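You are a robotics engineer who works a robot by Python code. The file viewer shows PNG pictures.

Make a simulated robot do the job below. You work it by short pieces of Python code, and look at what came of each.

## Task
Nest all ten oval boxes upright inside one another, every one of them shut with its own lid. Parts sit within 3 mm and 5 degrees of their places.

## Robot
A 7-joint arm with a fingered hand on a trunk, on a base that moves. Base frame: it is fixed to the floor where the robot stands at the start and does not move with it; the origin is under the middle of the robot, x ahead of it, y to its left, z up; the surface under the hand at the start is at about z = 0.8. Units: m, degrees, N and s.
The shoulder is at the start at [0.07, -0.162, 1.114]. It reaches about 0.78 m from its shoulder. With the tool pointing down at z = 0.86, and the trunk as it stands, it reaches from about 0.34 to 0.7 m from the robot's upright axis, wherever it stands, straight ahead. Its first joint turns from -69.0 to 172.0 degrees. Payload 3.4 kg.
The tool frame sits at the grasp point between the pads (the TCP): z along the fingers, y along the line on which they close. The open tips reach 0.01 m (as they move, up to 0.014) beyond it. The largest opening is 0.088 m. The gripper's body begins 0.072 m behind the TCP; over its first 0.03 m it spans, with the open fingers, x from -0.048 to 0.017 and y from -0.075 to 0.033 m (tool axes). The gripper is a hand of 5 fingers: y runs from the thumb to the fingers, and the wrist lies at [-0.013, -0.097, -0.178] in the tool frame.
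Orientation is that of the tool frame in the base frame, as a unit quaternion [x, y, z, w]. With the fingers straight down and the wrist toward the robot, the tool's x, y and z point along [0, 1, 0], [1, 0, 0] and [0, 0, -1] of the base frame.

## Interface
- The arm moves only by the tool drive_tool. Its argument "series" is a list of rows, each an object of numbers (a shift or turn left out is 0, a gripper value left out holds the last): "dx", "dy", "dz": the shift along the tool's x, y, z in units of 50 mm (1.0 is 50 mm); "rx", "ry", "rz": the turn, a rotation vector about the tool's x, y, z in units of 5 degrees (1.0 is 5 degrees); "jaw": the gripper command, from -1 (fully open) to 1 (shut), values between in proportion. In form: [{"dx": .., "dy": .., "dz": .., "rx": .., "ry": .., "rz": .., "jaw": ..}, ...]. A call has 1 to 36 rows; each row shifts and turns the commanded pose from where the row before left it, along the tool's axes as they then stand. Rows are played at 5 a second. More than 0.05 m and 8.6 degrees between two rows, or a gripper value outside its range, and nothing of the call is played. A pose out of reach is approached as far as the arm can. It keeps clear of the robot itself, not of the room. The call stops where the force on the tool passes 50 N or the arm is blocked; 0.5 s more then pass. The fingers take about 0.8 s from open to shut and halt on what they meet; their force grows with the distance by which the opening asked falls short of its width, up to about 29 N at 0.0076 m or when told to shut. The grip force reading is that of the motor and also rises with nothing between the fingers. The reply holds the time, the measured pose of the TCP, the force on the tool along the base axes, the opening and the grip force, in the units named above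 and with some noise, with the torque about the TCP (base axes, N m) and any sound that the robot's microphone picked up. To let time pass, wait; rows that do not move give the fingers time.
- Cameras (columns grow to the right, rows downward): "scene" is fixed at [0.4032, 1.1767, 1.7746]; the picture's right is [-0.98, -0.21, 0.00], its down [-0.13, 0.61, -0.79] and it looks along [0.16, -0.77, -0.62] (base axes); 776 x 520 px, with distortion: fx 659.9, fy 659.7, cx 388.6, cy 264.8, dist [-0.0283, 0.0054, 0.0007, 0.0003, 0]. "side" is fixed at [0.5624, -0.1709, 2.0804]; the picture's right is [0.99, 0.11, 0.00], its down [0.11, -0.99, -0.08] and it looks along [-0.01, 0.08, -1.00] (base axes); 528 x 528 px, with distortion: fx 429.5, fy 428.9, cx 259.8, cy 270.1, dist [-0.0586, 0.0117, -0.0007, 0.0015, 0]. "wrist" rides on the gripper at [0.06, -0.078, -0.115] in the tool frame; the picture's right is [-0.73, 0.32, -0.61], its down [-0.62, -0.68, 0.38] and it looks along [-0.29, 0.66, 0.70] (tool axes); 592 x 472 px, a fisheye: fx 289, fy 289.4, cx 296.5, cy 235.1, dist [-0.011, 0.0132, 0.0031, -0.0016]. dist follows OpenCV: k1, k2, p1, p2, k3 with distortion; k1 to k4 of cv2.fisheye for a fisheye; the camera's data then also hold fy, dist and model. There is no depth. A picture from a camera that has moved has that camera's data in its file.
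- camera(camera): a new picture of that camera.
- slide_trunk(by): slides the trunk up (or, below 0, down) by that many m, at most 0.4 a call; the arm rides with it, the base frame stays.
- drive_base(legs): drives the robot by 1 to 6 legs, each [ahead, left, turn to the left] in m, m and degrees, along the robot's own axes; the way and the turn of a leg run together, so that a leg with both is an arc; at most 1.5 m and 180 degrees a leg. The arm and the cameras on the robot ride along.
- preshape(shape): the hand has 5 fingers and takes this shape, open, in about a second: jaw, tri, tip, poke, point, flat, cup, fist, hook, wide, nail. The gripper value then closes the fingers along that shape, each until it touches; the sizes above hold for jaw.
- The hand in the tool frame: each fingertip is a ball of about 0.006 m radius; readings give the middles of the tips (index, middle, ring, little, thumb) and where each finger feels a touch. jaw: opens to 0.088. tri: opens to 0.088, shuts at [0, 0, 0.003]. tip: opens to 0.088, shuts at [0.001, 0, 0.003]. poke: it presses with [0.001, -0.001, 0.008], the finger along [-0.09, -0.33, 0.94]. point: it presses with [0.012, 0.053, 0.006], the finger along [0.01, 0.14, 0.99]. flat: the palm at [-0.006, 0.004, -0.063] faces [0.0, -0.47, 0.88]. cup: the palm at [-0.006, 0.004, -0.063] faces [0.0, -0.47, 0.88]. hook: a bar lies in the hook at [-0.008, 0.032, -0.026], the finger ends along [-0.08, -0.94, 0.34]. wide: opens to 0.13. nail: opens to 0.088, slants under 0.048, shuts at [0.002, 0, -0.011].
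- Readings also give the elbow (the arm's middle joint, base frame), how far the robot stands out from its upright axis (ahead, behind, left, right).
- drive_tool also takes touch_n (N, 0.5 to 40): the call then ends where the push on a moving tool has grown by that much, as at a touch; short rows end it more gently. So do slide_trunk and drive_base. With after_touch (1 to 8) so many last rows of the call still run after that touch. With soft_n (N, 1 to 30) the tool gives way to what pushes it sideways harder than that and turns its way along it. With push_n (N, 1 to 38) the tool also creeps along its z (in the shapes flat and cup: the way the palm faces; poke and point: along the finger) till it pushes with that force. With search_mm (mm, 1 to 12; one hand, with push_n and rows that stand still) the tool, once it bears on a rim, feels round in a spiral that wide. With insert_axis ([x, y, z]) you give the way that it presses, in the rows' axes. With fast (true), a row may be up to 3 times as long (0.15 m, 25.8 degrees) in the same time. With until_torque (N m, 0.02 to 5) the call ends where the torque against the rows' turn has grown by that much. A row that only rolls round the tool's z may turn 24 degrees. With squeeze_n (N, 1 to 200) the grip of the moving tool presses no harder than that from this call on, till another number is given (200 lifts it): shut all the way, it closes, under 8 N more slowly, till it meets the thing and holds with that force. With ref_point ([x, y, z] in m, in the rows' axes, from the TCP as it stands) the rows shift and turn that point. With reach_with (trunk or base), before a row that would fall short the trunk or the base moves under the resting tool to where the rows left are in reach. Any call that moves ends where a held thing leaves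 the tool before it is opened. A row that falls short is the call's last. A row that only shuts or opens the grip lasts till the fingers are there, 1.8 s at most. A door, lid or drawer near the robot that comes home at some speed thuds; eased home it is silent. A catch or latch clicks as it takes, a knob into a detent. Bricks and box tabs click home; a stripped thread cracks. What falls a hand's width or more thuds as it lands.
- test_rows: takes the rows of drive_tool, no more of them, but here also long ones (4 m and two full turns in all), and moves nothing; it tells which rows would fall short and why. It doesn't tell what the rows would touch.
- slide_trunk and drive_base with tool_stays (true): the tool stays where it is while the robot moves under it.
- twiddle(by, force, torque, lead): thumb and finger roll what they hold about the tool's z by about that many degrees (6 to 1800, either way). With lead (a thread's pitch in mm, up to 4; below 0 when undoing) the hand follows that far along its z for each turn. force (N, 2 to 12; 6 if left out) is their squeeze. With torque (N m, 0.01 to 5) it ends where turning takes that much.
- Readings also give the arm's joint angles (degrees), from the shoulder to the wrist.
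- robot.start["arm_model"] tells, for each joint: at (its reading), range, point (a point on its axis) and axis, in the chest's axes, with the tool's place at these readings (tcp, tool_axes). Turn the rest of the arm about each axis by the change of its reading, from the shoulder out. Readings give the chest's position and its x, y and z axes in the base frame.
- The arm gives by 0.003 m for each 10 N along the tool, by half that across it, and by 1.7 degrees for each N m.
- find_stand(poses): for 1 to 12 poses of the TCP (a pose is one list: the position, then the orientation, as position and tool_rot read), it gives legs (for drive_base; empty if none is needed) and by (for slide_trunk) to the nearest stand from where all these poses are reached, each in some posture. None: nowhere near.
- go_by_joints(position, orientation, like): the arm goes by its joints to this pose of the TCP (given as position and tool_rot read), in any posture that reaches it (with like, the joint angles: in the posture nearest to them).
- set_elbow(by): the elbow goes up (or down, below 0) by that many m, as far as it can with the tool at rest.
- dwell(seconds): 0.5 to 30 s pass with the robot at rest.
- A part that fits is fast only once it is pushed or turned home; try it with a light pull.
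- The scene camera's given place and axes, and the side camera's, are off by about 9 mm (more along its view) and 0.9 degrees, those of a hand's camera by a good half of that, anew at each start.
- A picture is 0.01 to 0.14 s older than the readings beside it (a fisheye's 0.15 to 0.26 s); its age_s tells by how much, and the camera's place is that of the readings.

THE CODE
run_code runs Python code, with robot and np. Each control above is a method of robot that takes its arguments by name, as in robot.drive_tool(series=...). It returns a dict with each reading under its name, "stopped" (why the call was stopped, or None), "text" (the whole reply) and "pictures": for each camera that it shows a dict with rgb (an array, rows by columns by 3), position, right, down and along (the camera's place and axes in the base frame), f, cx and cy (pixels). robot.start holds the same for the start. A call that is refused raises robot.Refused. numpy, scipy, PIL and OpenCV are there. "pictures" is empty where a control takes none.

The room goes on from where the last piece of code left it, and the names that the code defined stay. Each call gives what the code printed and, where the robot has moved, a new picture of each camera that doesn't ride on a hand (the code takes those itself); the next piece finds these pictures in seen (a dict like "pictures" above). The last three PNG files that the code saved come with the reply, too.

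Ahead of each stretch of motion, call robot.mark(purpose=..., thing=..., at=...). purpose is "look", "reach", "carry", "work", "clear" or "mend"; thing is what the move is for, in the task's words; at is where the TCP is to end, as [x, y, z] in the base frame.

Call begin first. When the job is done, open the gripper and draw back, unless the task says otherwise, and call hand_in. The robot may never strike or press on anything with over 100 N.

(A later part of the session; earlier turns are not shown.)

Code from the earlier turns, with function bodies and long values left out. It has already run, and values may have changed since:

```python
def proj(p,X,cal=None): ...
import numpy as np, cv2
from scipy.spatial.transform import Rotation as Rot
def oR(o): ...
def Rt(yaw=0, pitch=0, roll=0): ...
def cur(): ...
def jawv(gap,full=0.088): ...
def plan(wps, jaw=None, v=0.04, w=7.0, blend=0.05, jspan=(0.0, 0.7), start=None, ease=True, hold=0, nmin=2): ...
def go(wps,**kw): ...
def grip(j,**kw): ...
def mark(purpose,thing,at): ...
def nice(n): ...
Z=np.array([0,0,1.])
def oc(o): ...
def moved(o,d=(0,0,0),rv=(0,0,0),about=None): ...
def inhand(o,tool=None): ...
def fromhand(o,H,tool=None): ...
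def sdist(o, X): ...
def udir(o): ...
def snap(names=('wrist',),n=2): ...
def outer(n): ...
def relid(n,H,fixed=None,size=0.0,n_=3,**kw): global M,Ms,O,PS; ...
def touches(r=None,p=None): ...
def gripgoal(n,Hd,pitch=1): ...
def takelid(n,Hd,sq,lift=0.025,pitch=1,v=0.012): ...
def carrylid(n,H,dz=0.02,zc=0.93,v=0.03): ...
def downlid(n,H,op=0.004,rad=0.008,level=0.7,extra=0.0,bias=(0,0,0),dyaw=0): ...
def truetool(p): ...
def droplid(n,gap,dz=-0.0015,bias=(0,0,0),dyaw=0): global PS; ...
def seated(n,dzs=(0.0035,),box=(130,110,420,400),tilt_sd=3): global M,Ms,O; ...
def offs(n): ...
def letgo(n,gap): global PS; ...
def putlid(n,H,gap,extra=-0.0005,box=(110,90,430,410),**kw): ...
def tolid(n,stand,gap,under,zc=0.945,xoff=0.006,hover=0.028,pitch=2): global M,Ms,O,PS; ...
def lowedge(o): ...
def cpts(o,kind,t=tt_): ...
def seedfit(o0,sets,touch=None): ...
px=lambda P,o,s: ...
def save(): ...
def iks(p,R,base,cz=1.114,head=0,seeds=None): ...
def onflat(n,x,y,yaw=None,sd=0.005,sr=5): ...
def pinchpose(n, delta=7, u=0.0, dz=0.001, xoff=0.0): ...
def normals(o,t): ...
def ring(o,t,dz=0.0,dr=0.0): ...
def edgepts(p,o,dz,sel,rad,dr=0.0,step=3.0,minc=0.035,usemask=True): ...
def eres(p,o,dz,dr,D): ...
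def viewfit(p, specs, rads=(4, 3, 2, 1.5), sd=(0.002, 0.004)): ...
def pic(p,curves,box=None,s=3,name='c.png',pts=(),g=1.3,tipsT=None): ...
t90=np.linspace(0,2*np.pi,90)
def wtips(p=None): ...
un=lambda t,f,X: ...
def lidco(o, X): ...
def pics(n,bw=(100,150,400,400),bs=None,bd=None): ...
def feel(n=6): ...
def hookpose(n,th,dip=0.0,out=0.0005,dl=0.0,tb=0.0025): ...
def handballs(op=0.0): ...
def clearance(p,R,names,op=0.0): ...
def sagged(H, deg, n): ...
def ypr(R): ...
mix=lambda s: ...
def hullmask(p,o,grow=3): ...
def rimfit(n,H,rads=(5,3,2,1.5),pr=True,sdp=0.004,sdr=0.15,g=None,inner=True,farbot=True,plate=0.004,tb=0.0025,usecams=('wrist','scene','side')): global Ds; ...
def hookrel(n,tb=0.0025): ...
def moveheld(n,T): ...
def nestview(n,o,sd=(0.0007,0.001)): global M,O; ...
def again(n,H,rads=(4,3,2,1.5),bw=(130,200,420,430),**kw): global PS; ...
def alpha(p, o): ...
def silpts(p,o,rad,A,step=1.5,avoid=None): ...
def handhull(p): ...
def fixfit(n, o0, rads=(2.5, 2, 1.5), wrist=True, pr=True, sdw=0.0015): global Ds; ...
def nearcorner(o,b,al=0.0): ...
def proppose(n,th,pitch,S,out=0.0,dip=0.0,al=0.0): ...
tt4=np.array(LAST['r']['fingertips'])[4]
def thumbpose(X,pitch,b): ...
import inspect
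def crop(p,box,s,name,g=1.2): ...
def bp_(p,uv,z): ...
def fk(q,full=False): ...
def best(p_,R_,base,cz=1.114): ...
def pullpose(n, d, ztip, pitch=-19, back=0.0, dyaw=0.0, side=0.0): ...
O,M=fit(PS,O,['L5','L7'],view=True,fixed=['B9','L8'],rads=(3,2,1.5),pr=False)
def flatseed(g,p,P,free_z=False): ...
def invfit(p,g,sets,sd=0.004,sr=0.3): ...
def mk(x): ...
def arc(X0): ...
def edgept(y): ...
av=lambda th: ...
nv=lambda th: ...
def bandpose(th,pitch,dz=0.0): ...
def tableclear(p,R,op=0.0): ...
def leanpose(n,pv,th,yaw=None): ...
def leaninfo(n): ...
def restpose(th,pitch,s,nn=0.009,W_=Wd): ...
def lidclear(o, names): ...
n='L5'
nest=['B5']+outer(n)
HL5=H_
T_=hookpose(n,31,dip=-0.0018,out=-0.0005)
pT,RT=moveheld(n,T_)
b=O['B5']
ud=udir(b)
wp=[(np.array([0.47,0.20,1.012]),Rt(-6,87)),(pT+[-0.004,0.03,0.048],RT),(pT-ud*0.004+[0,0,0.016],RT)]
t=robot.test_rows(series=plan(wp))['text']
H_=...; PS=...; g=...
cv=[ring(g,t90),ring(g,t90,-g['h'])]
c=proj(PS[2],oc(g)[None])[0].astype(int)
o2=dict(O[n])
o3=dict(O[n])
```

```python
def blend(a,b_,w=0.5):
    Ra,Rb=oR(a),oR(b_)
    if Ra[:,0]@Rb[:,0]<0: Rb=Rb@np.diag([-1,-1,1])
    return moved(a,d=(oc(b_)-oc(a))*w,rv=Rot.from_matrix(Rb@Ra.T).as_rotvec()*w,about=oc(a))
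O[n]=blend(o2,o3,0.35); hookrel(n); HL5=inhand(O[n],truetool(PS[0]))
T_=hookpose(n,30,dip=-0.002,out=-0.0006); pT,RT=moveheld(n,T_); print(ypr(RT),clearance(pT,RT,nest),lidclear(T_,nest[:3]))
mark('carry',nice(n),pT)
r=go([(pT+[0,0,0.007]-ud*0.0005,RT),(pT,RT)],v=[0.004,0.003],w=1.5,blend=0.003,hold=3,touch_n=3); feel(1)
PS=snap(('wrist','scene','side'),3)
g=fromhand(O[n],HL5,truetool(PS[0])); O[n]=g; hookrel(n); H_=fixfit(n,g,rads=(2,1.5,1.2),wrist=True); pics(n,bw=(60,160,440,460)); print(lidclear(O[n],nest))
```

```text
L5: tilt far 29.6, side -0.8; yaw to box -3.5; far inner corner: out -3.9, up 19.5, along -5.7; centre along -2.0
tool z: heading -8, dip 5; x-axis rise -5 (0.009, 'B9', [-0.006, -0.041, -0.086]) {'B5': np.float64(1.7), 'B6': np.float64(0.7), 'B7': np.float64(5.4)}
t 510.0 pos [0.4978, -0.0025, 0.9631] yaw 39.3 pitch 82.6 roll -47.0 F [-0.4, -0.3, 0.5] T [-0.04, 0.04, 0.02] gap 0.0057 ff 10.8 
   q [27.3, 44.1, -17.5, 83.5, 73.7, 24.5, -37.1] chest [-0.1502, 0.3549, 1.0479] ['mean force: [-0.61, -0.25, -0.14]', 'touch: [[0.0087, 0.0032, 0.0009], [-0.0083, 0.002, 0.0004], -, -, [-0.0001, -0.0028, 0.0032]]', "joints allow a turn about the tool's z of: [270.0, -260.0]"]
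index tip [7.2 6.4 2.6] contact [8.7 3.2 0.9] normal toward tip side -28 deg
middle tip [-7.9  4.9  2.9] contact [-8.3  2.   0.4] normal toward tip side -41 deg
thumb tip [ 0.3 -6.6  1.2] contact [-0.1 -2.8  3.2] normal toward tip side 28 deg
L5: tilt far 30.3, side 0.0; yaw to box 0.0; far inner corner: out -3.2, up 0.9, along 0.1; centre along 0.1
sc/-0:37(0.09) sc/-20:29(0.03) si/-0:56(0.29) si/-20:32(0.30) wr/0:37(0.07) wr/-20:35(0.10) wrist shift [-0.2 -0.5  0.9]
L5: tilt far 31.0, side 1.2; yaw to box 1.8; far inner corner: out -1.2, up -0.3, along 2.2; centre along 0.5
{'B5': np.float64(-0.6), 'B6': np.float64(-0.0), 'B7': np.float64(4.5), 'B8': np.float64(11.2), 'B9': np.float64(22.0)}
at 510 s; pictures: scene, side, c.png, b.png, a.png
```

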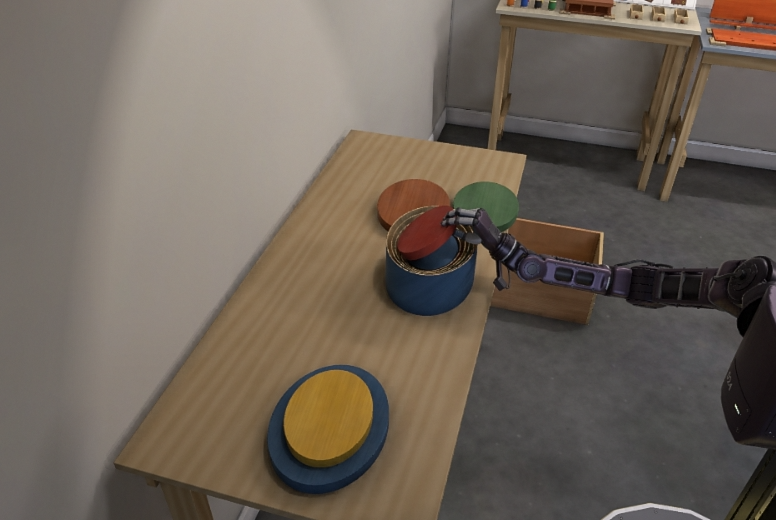

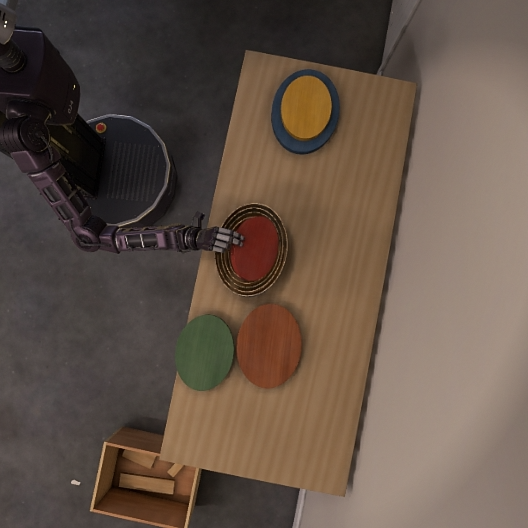

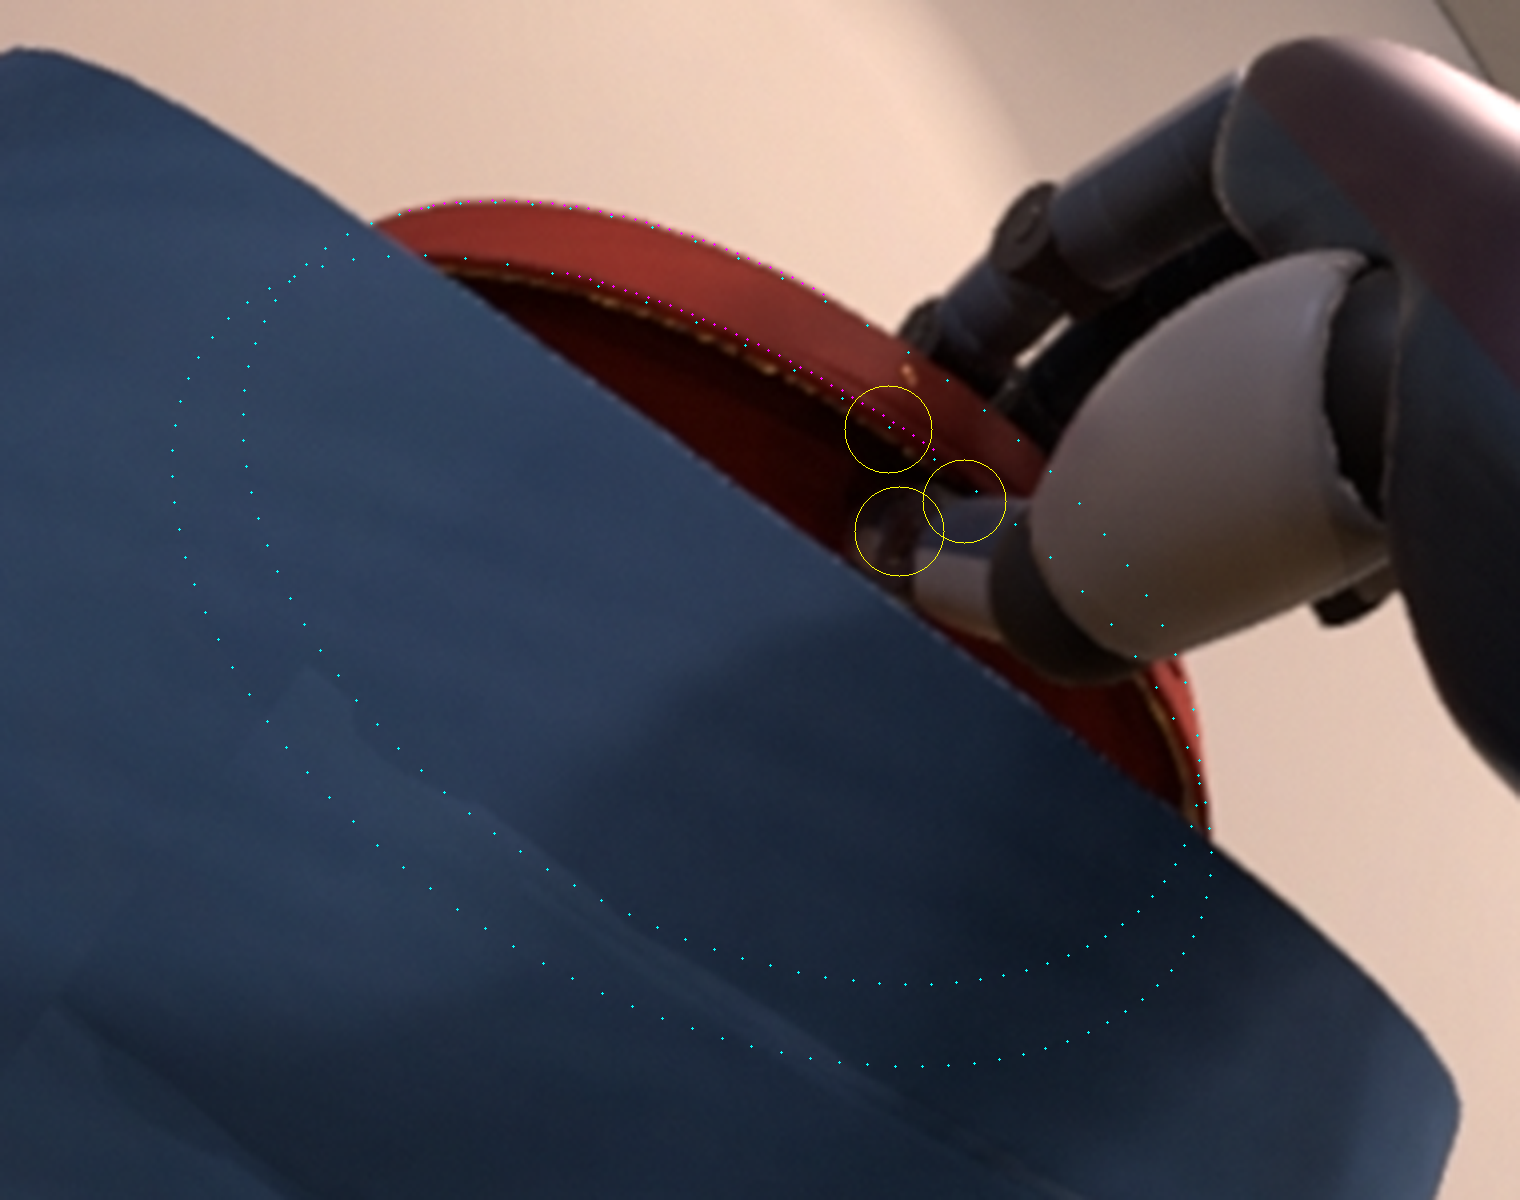

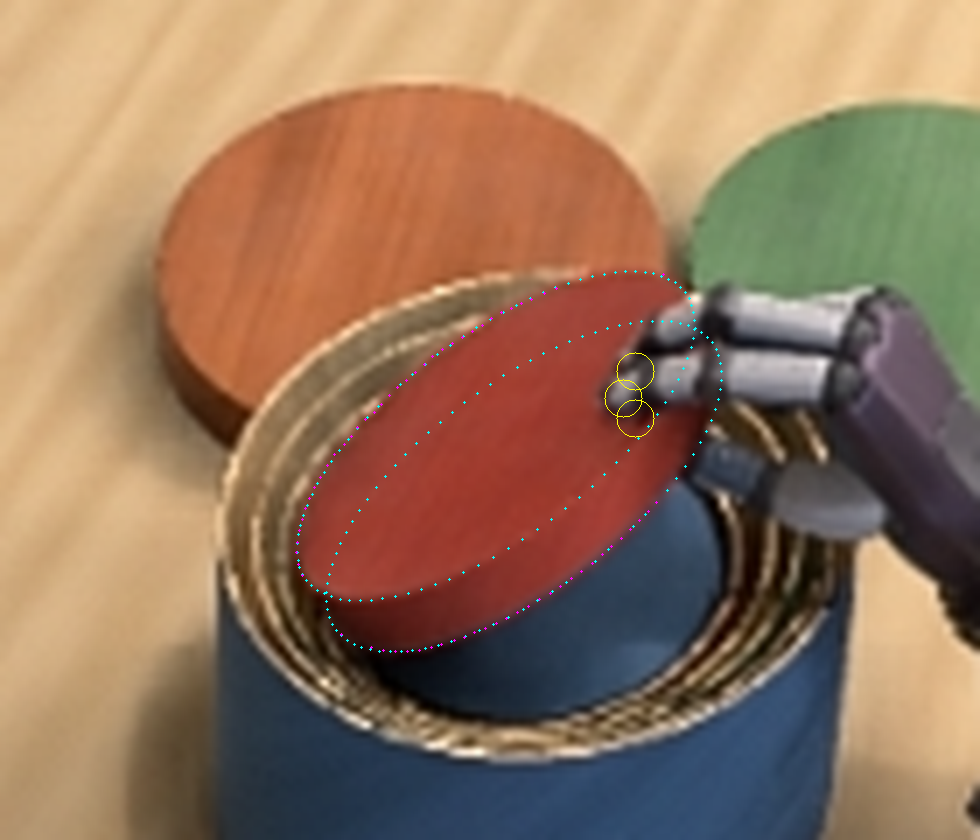

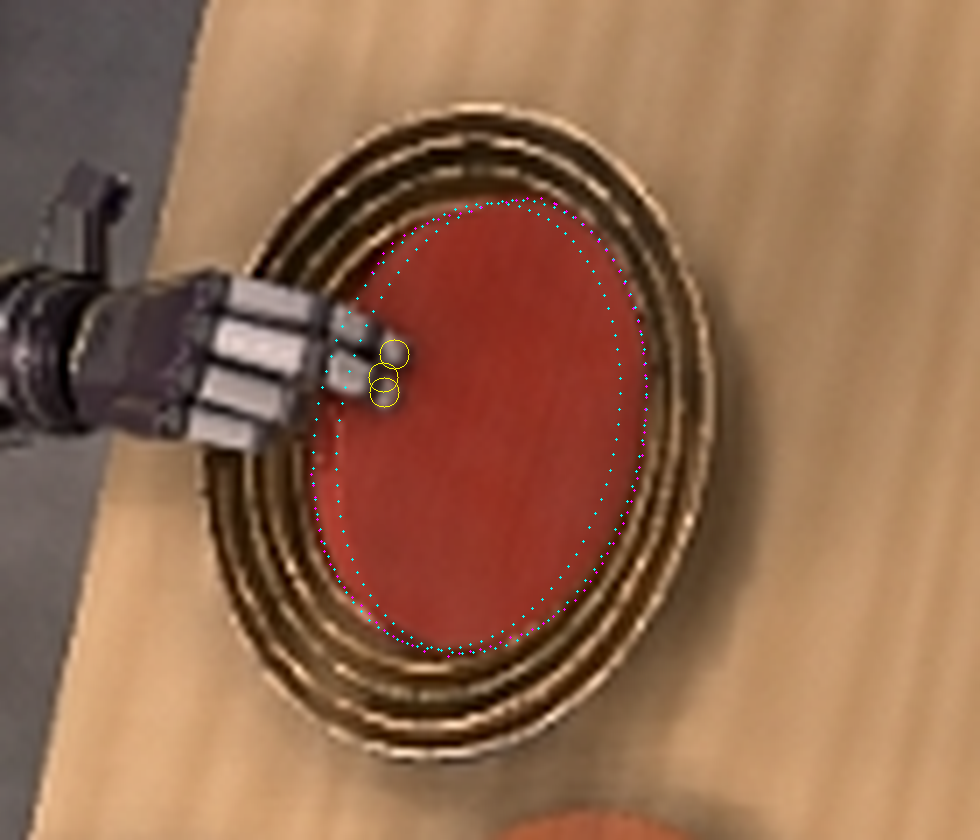

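```python
off=truetool(PS[0])[0]-cur()[0]; print(off)
tp,tR=truetool(PS[0]); S0=tR.T@(nearcorner(O[n],b)-tp); print('corner in tool',S0)
al=-S0[0]
def prop(th,pitch,S,out=0.0): p_,R_=proppose(n,th,pitch,S,out=out,al=al); return p_-off,R_
W1=[prop(29.5,72,(0,-0.0245,-0.0205),-0.0005)]
W2=[prop(22,57,(0,-0.0255,-0.020)),prop(14.5,45,(0,-0.0245,-0.0145),0.0003)]
for w_ in W1+W2: print(np.round(w_[0],4),clearance(*w_,nest,0.019))
t=robot.test_rows(series=plan(W1+W2))['text']; print(t)
if t.startswith('every row is in reach'):
    mark('carry',nice(n),W2[-1][0])
    r=grip(1,squeeze_n=3)
    r=go(W1,jaw=jawv(0.035),jspan=(0,1),nmin=7,v=0.004,w=2.5)
    r=go(W2,v=0.005,w=3,blend=0.006,hold=3); feel(1)
    PS=snap(('wrist','scene','side'),3)
    H_=fixfit(n,hookpose(n,14.5),rads=(3,2,1.5,1.2),wrist=True); pics(n,bw=(60,160,440,460)); print(lidclear(O[n],nest),lidco(O[n],wtips()[[4]]))
```

```text
[0.00066334 0.00059796 0.00030473]
corner in tool [-0.00389773 -0.0105534  -0.02056038]
[ 0.5025 -0.0039  0.9692] (0.0287, 'B9', [-0.01, -0.05, -0.095])
[ 0.4991 -0.0033  0.9472] (0.0232, 'B9', [0.0, -0.032, -0.034])
[ 0.4911 -0.0019  0.9275] (0.0098, 'B9', [0.0, -0.032, -0.034])
every row is in reach
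fingertips at the last pose, as now bent (base frame): [[0.498, 0.004, 0.931], [0.495, -0.011, 0.93], [0.446, -0.015, 0.964], [0.441, -0.024, 0.967], [0.487, 0.0, 0.923]]
t 510.7 pos [0.4979, -0.0025, 0.9631] yaw 39.9 pitch 82.6 roll -47.6 F [-0.8, -0.6, -1.0] T [-0.01, 0.03, -0.02] gap 0.007 ff 3.7 
   q [27.3, 44.1, -17.5, 83.5, 73.7, 24.5, -37.1] chest [-0.1501, 0.3549, 1.0479] ['mean force: [-0.17, 0.41, -0.17]', 'touch: [[0.0062, 0.0029, 0.0011], [-0.0079, 0.0024, 0.0002], -, -, [-0.0005, -0.0045, 0.004]]', "joints allow a turn about the tool's z of: [270.0, -260.0]"]
t 513.2 pos [0.5006, -0.0028, 0.971] yaw -10.7 pitch 72.0 roll 0.3 F [0.1, 0.0, -0.5] T [0.04, 0.01, 0.02] gap 0.037 ff 0.1 
   q [29.5, 46.7, -17.7, 92.8, 135.2, 24.2, -91.2] chest [-0.1501, 0.3549, 1.0478] ["joints allow a turn about the tool's z of: [290.0, -280.0]"]
t 517.9 pos [0.4934, -0.0048, 0.9271] yaw -9.8 pitch 46.6 roll 0.2 F [1.2, 0.1, 0.1] T [0.03, 0.0, 0.0] gap 0.0374 ff 0.0 
   q [118.1, 59.4, -145.3, 96.6, 163.8, 42.5, -49.1] chest [-0.1498, 0.3547, 1.0489] ['mean force: [-0.07, 0.0, -0.43]', "joints allow a turn about the tool's z of: [0.0, -30.0]"]
0 no touch [ 8.  22.4  2.2]
1 no touch [-7.4 23.   3.7]
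4 no touch [  0.6 -25.9   2.5]
sc/-0:32(0.09) sc/-20:32(0.08) si/-0:61(0.28) si/-20:23(0.25) wr/0:2(0.36) wr/-20:40(0.95) wrist shift [-29.2  -0.1   1.9]
L5: tilt far 14.8, side -6.4; yaw to box -0.6; far inner corner: out 0.7, up -2.6, along -1.3; centre along -1.5
{'B5': np.float64(1.0), 'B6': np.float64(0.1), 'B7': np.float64(7.6), 'B8': np.float64(14.8), 'B9': np.float64(25.5)} [[ 2.2  9.3 -9.2]]
at 518 s; pictures: scene, side, c.png, b.png, a.png
```

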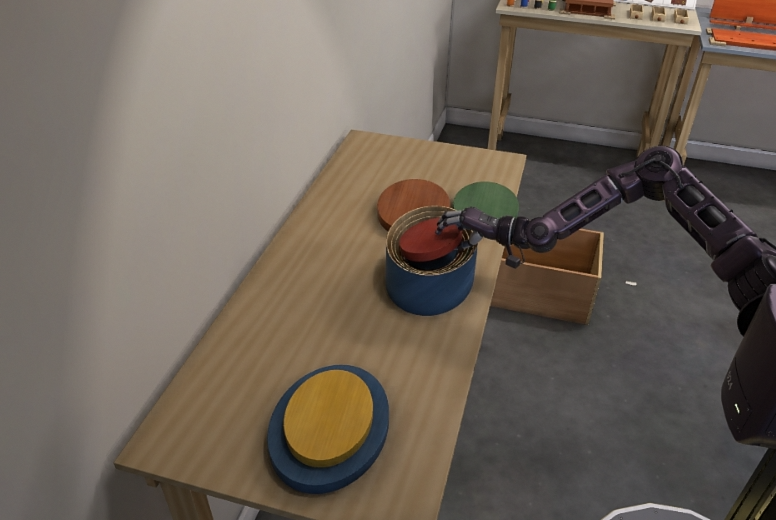

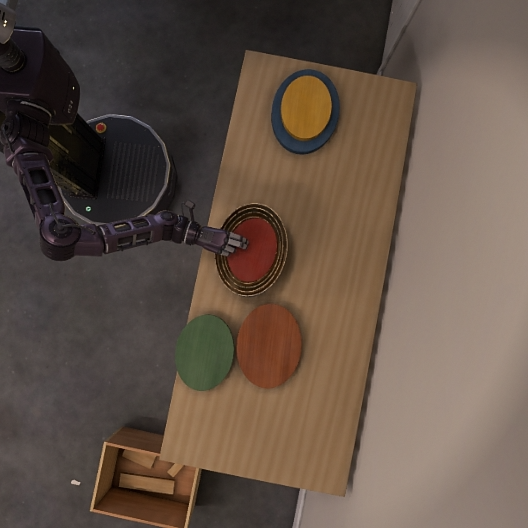

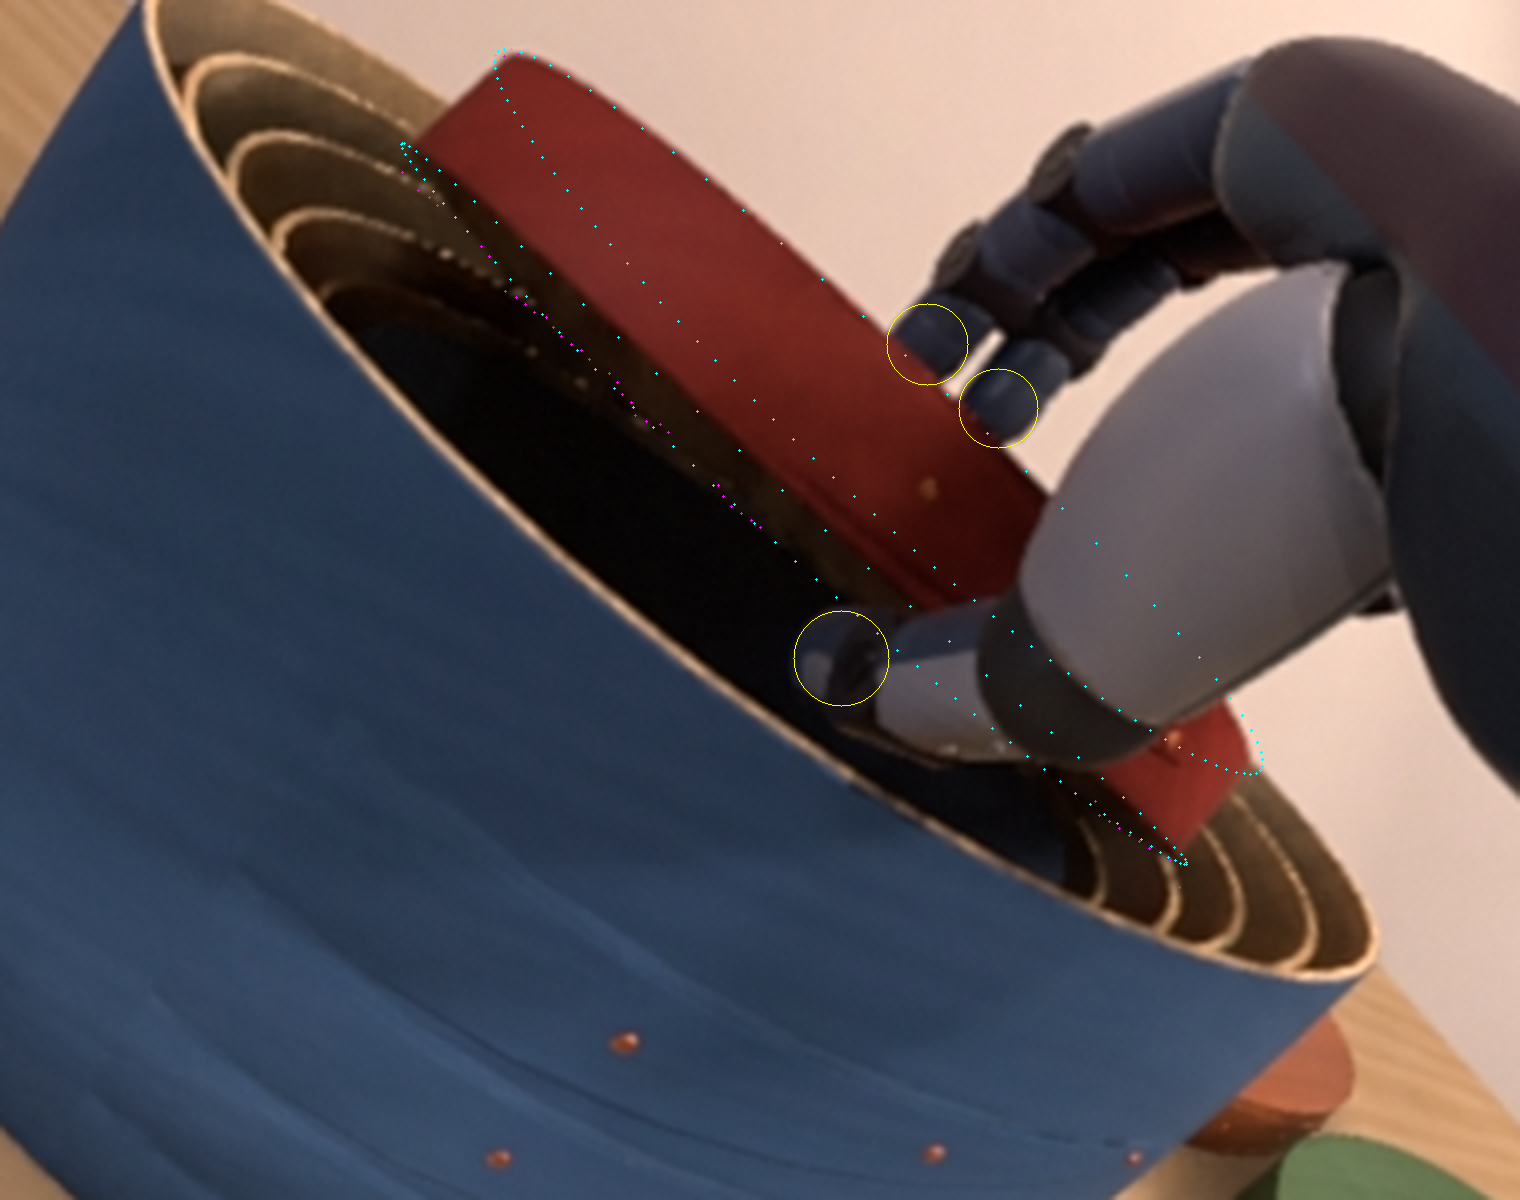

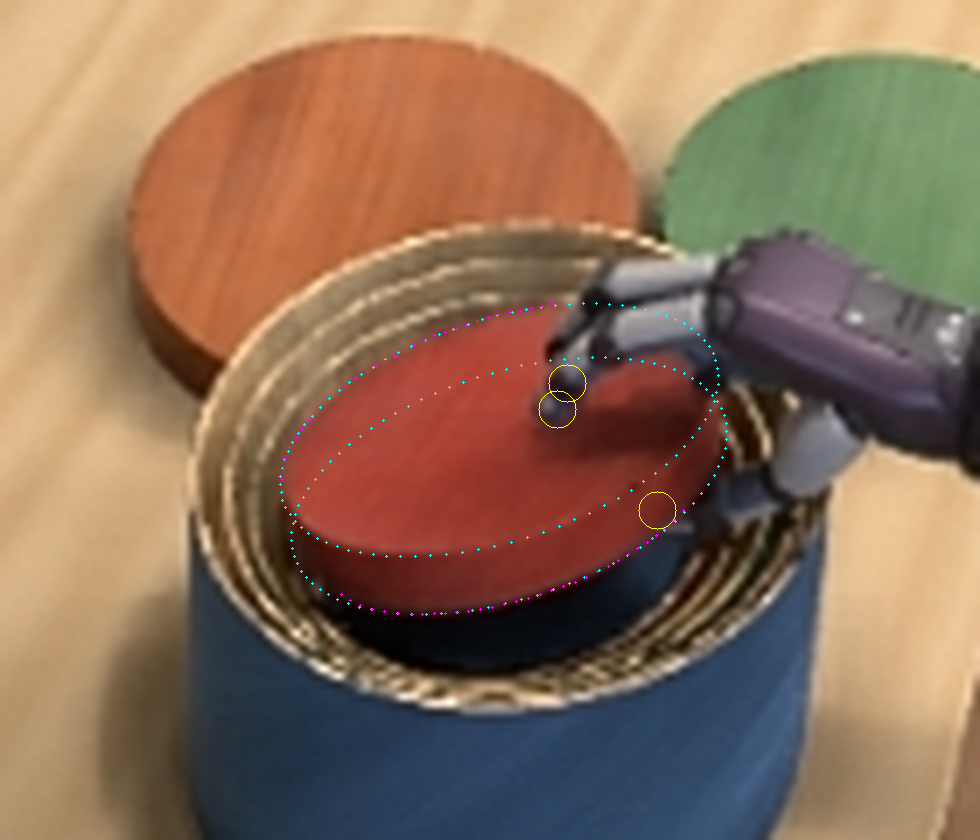

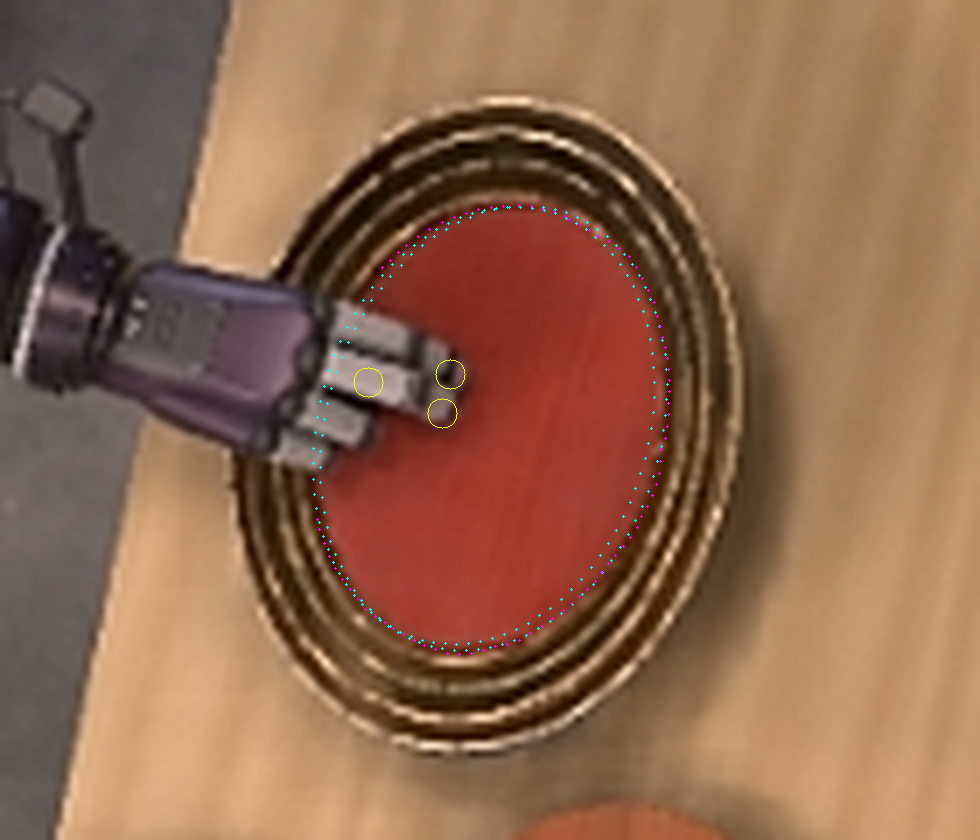

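```python
p,R=cur(); off=truetool(PS[0])[0]-p; X=wtips()[4]; print(off,'tip out',sdist(b,X)[0],'up',X[2]-b['z'])
for back,up,pt in [(0,0,46.6),(0.01,-0.002,46.6),(0.017,0.0,46.6),(0.023,0.002,46.6),(0.023,0.004,46.6),(0.023,0.0,42),(0.023,0.0,38)]:
    R_=Rt(-9.8,pt); p_=X-ud*back+Z*up-R_@np.array([0.0006,-0.0259,0.0025])
    print(back,up,pt,clearance(p_,R_,nest),robot.test_rows(series=plan([(p_-off,R_)]))['text'][:150].replace('\n',' '))
```

```text
[ 1.74303086e-03 -5.12387901e-05 -8.47165223e-04] tip out [-0.0145298] up 0.017929060123930474
0 0 46.6 (0.0109, 'B8', [0.0, -0.032, -0.034]) every row is in reach fingertips at the last pose, as now bent (base frame): [[0.512, 0.0, 0.941], [0.51, -0.015, 0.941], [0.453, -0.019, 0.954], [0.4
0.01 -0.002 46.6 (0.0026, 'B9', [0.0, -0.032, -0.034]) every row is in reach fingertips at the last pose, as now bent (base frame): [[0.503, 0.002, 0.939], [0.5, -0.013, 0.939], [0.443, -0.017, 0.952], [0.
0.017 0.0 46.6 (0.0008, 'B9', [0.0, -0.032, -0.03]) every row is in reach fingertips at the last pose, as now bent (base frame): [[0.496, 0.003, 0.941], [0.493, -0.012, 0.941], [0.436, -0.016, 0.953], [
0.023 0.002 46.6 (-0.0005, 'B9', [0.0, -0.031, -0.022]) every row is in reach fingertips at the last pose, as now bent (base frame): [[0.49, 0.004, 0.943], [0.487, -0.01, 0.943], [0.43, -0.015, 0.956], [0.4
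0.023 0.004 46.6 (0.0012, 'B9', [0.0, -0.031, -0.022]) every row is in reach fingertips at the last pose, as now bent (base frame): [[0.49, 0.004, 0.945], [0.487, -0.01, 0.945], [0.43, -0.015, 0.958], [0.4
0.023 0.0 42 (-0.0002, 'B9', [0.0, -0.031, -0.022]) would fall short: row 1, 2 (row 1: joint 3, 5 at its end (1 is at the shoulder); short by 0.007 m and 2.0 degrees; another posture of the arm reaches 
0.023 0.0 38 (0.001, 'B7', [0.0, -0.027, -0.001]) would fall short: row 1, 2, 3 (row 1: joint 3, 5 at its end (1 is at the shoulder); short by 0.006 m and 3.0 degrees; another posture of the arm reach
at 518 s; pictures: scene, side
```

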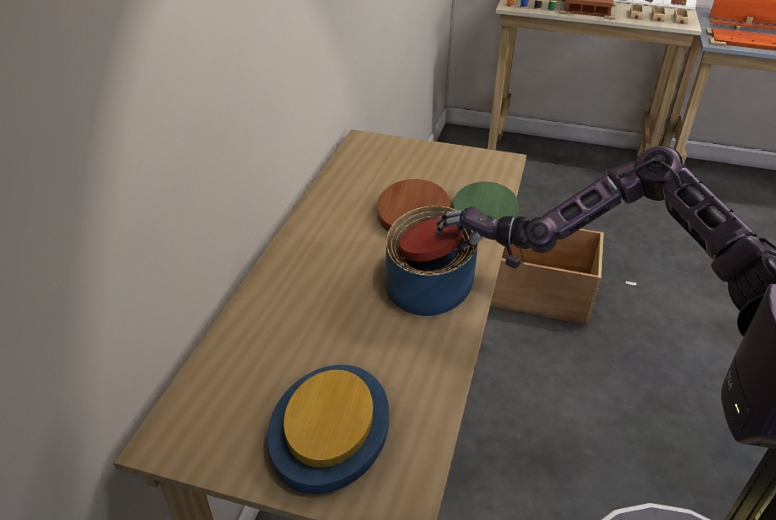

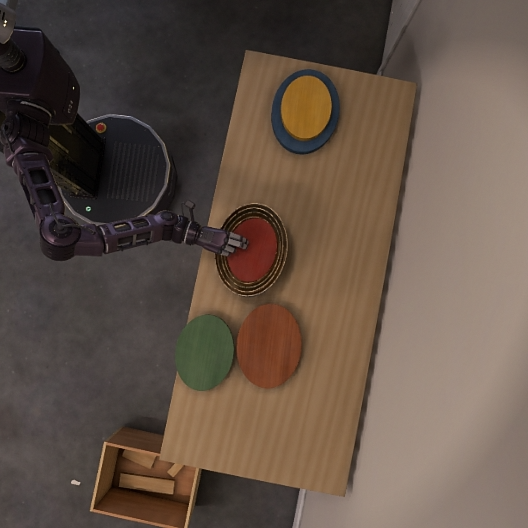

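```python
R_=Rt(-9.8,46.6); tt5=np.array([0.0006,-0.0259,0.0025])
W=[(X-ud*bk+Z*up-R_@tt5,R_) for bk,up in [(0.010,0.0),(0.019,0.004),(0.029,0.0095)]]
print([clearance(*w_,nest) for w_ in W]); W=[(p_-off,R_) for p_,R_ in W]
t=robot.test_rows(series=plan(W))['text']; print(t[:100])
if t.startswith('every row is in reach'):
    mark('clear',nice(n),W[-1][0])
    r=go(W,v=0.003,blend=0.003,hold=3)
    PS=snap(('wrist','scene','side'),3)
    crop(PS[0],(60,160,440,460),3,'a.png',1.6); crop(PS[1],(375,200,495,320),8,'b.png'); crop(PS[2],(200,190,310,310),8,'c.png',1.5)
```

```text
[(0.0043, 'B9', [0.0, -0.032, -0.034]), (0.0032, 'B9', [0.0, -0.031, -0.026]), (0.0029, 'B9', [0.0, -0.03, -0.014])]
would fall short: row 2 (row 2: joint 3, 5 at its end (1 is at the shoulder); short by 0.012 m and 1
at 518 s; pictures: scene, side
```

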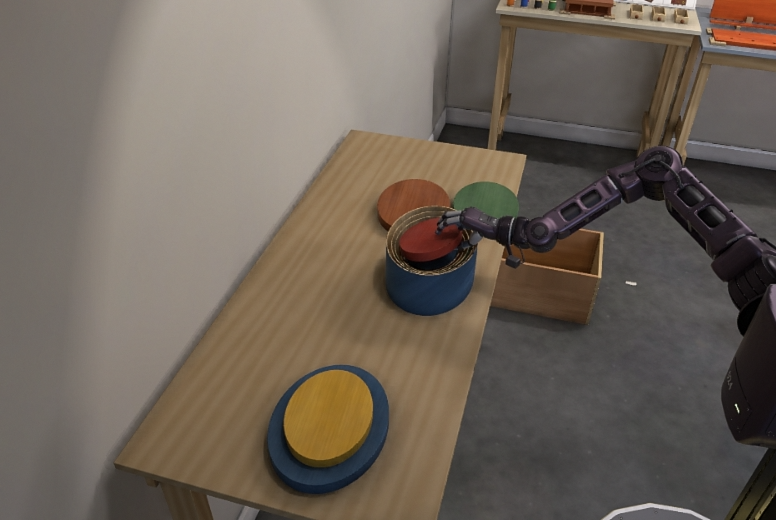

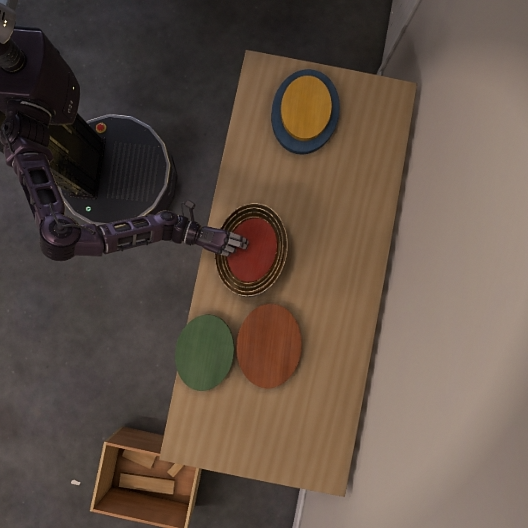

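```python
for yw,pt in [(-9.8,48),(-9.8,50),(-5,46.6),(-2,46.6),(-14,46.6),(-5,48)]:
    W=[(X-ud*bk+Z*up-Rt(-9.8+(yw+9.8)*k,46.6+(pt-46.6)*k)@tt5,Rt(-9.8+(yw+9.8)*k,46.6+(pt-46.6)*k)) for bk,up,k in [(0.010,0.001,0.6),(0.019,0.005,0.9),(0.029,0.0105,1)]]
    print(yw,pt,[clearance(*w_,nest)[0] for w_ in W],robot.test_rows(series=plan([(p_-off,R_) for p_,R_ in W],v=0.003,blend=0.003))['text'][:140].replace('\n',' '))
```

```text
-9.8 48 [0.0046, 0.0035, 0.0034] every row is in reach fingertips at the last pose, as now bent (base frame): [[0.483, 0.005, 0.953], [0.48, -0.009, 0.953], [0.423, -0.014, 
-9.8 50 [0.0038, 0.0026, 0.0028] every row is in reach fingertips at the last pose, as now bent (base frame): [[0.482, 0.006, 0.953], [0.479, -0.009, 0.953], [0.422, -0.014,
-5 46.6 [0.0051, 0.0042, 0.0038] every row is in reach fingertips at the last pose, as now bent (base frame): [[0.483, 0.008, 0.951], [0.482, -0.007, 0.951], [0.426, -0.016,
-2 46.6 [0.0051, 0.0042, 0.0039] every row is in reach fingertips at the last pose, as now bent (base frame): [[0.483, 0.01, 0.952], [0.483, -0.005, 0.952], [0.427, -0.017, 
-14 46.6 [0.0051, 0.0042, 0.0038] would fall short: row 3, 7 (row 3: joint 3, 5 at its end (1 is at the shoulder); short by 0.003 m and 1.0 degrees; another posture of the ar
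-5 48 [0.0046, 0.0035, 0.0034] every row is in reach fingertips at the last pose, as now bent (base frame): [[0.483, 0.008, 0.952], [0.481, -0.007, 0.952], [0.424, -0.016,
at 518 s; pictures: scene, side
```

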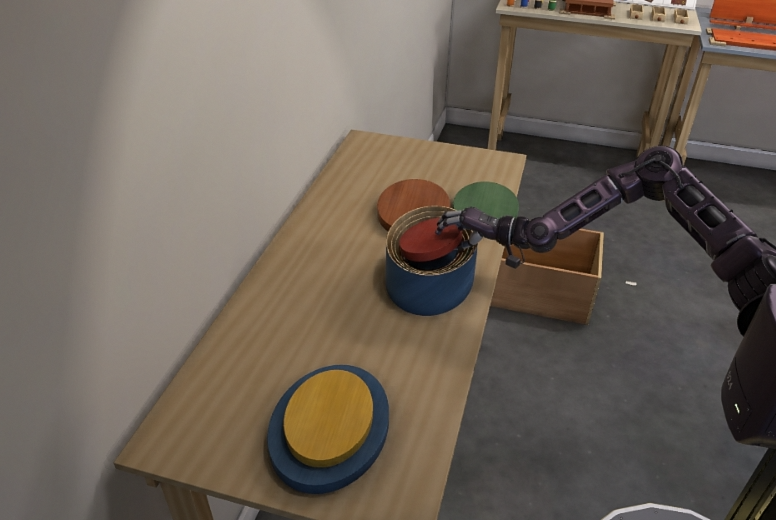

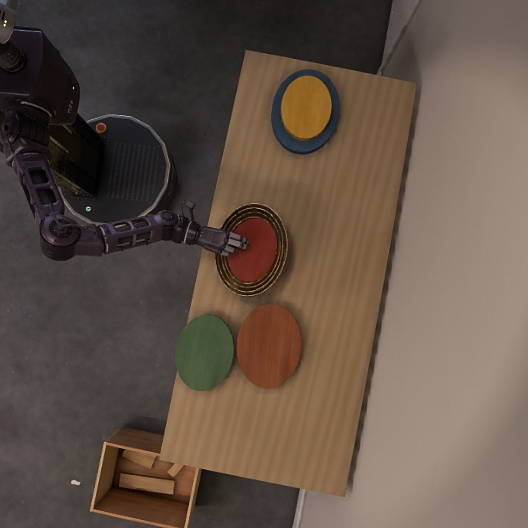

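```python
yw,pt=-5,47.5
W=[(X-ud*bk+Z*up-Rt(-9.8+(yw+9.8)*k,46.6+(pt-46.6)*k)@tt5-off,Rt(-9.8+(yw+9.8)*k,46.6+(pt-46.6)*k)) for bk,up,k in [(0.010,0.001,0.6),(0.019,0.005,0.9),(0.029,0.0105,1)]]
mark('clear',nice(n),W[-1][0])
r=go(W,v=0.003,blend=0.003,hold=3)
PS=snap(('wrist','scene','side'),3)
crop(PS[0],(60,160,440,460),3,'a.png',1.6); crop(PS[1],(375,200,495,320),8,'b.png'); crop(PS[2],(200,190,310,310),8,'c.png',1.5)
```

```text
t 521.1 pos [0.4646, 0.002, 0.9382] yaw -4.8 pitch 47.4 roll -0.4 F [-0.5, -0.4, -0.6] T [-0.01, -0.05, 0.02] gap 0.0365 ff 0.1 
   q [114.6, 70.6, -133.0, 103.7, 163.9, 37.0, -62.7] chest [-0.1494, 0.3558, 1.0446] ['mean force: [-0.1, -0.36, -0.18]', "joints allow a turn about the tool's z of: [0.0, -30.0]"]
at 521 s; pictures: scene, side, a.png, b.png, c.png
```

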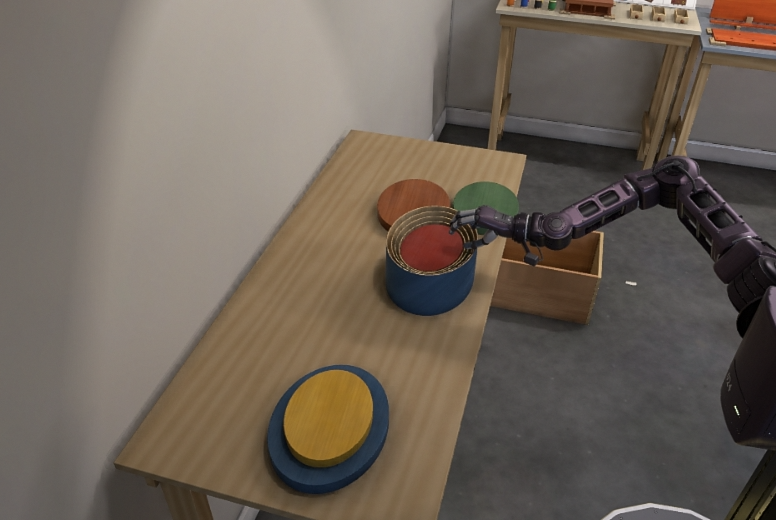

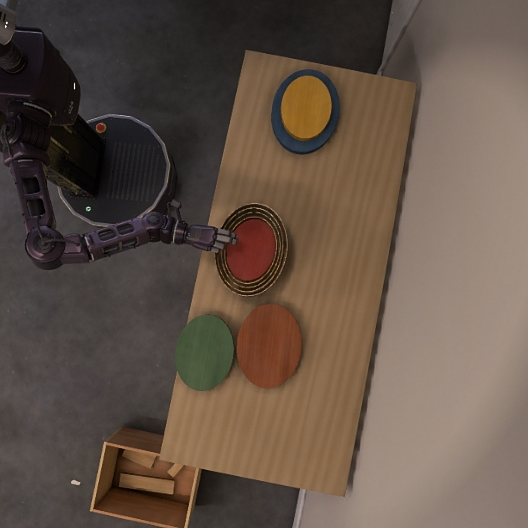

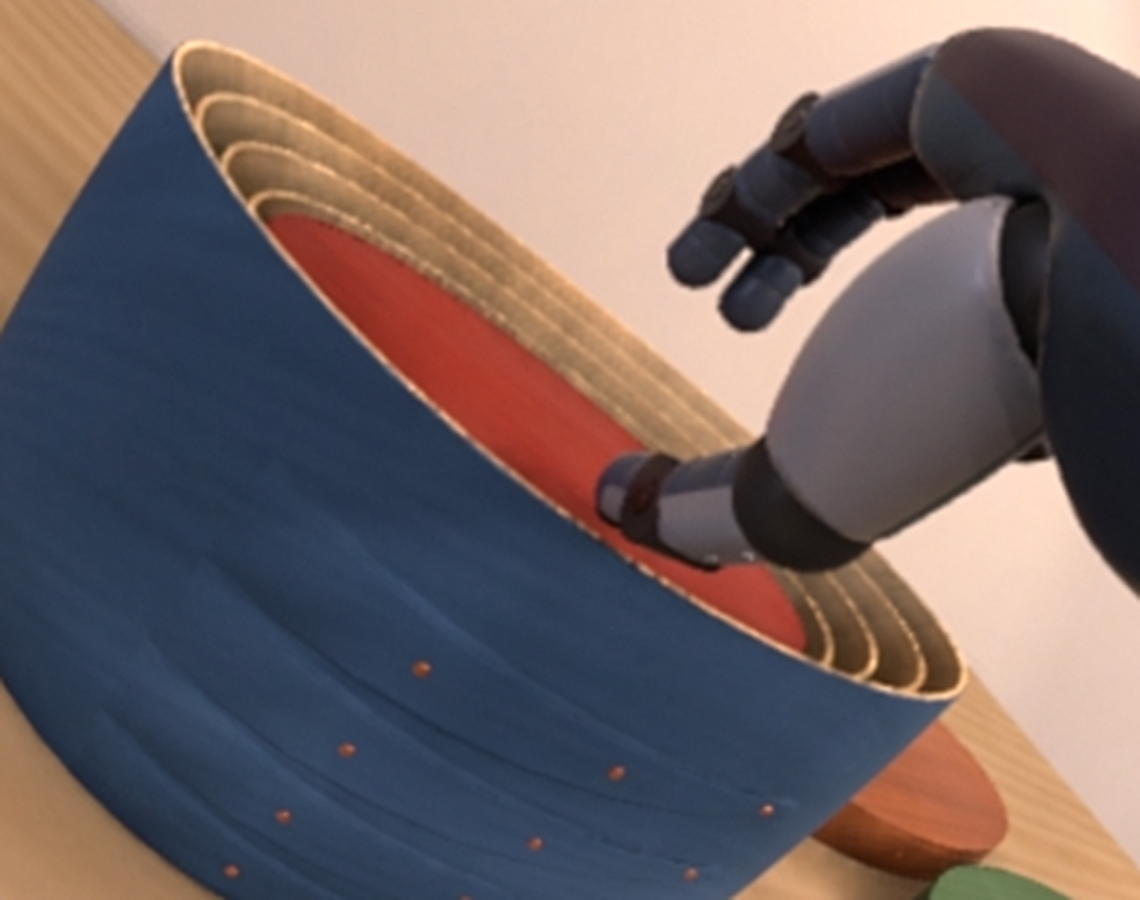

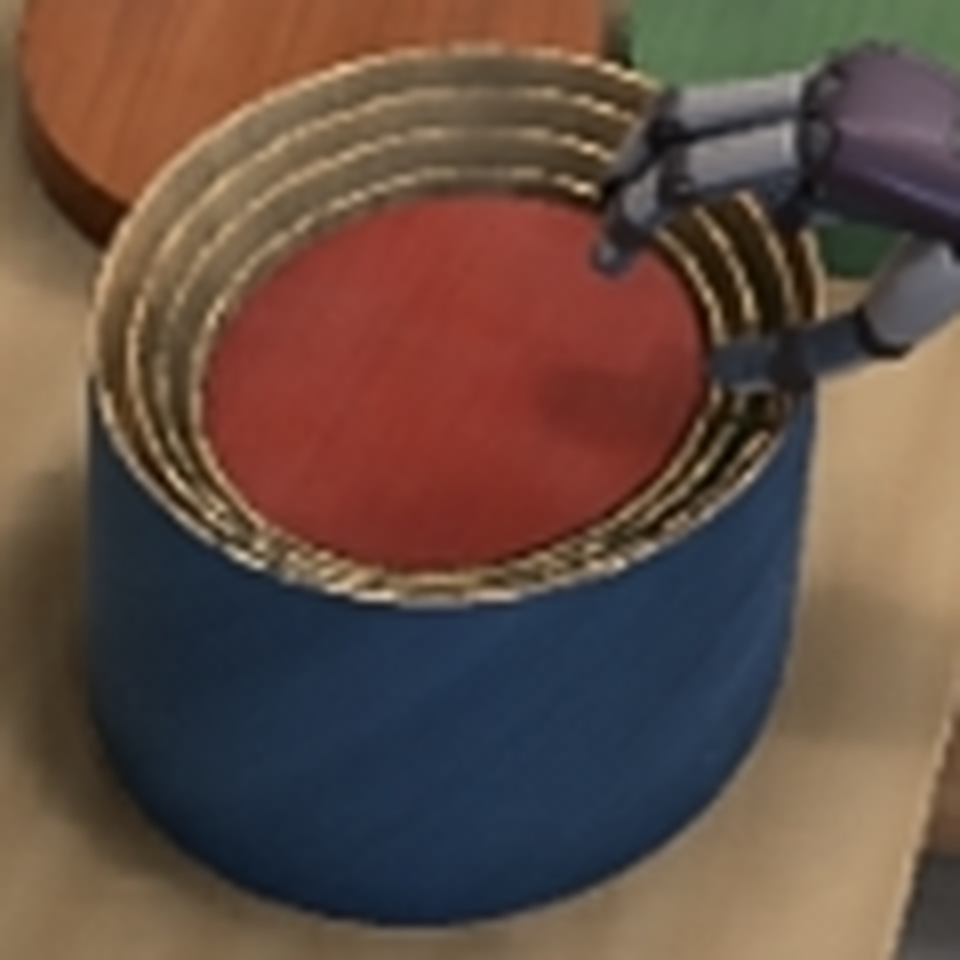

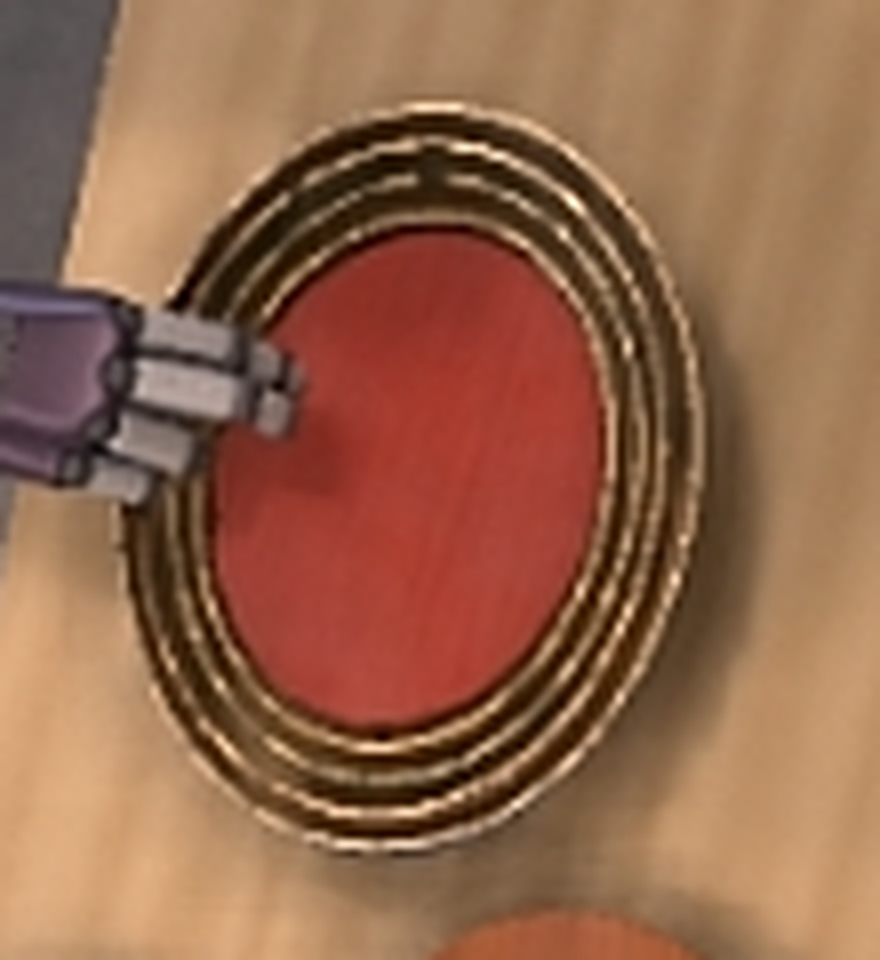

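```python
Bs={k:dict(O[k]) for k in O if k[0]=='B'}
seated('L5',dzs=(0.0035,0.007),box=(110,150,420,420)); save()
```

```text
B6 in B7: along long -0.1 mm, toward far side -0.2 mm, dz -6.8, yaw -1.7, tilt 0.0 0.0
B7 in B8: along long 0.7 mm, toward far side 0.8 mm, dz -6.3, yaw -1.0, tilt 0.0 0.0
wr/top:52(0.13) sc/top:65(0.22) si/top:68(0.29) touch  H [-8.1  8.8 78.2] sd [0.2 0.2 0.1 2.1 2.5 8.4 0.  0.  0. ]
L5 x 0.5273 y -0.0111 z 0.8910 yaw 78.8  len 178.6 wid 134.0 h 19.7 tilt -0.3 -0.7
L5 in B5: along long 0.5 mm, toward far side 0.3 mm, dz 3.3, yaw -1.1, tilt -0.3 -0.7
wr/top:45(0.10) sc/top:65(0.18) si/top:71(0.18) touch  H [-5.8  9.2 76.8] sd [0.2 0.3 0.2 2.1 2.9 8.2 0.  0.  0. ]
L5 x 0.5268 y -0.0087 z 0.8922 yaw 82.0  len 178.6 wid 134.0 h 19.7 tilt -0.2 0.3
L5 in B5: along long 2.8 mm, toward far side -0.6 mm, dz 4.5, yaw 2.1, tilt -0.2 0.3
L5 in B6: along long 3.9 mm, toward far side 0.2 mm, dz -1.9, yaw -0.8, tilt -0.2 0.3
at 521 s; pictures: c.png, b.png
```

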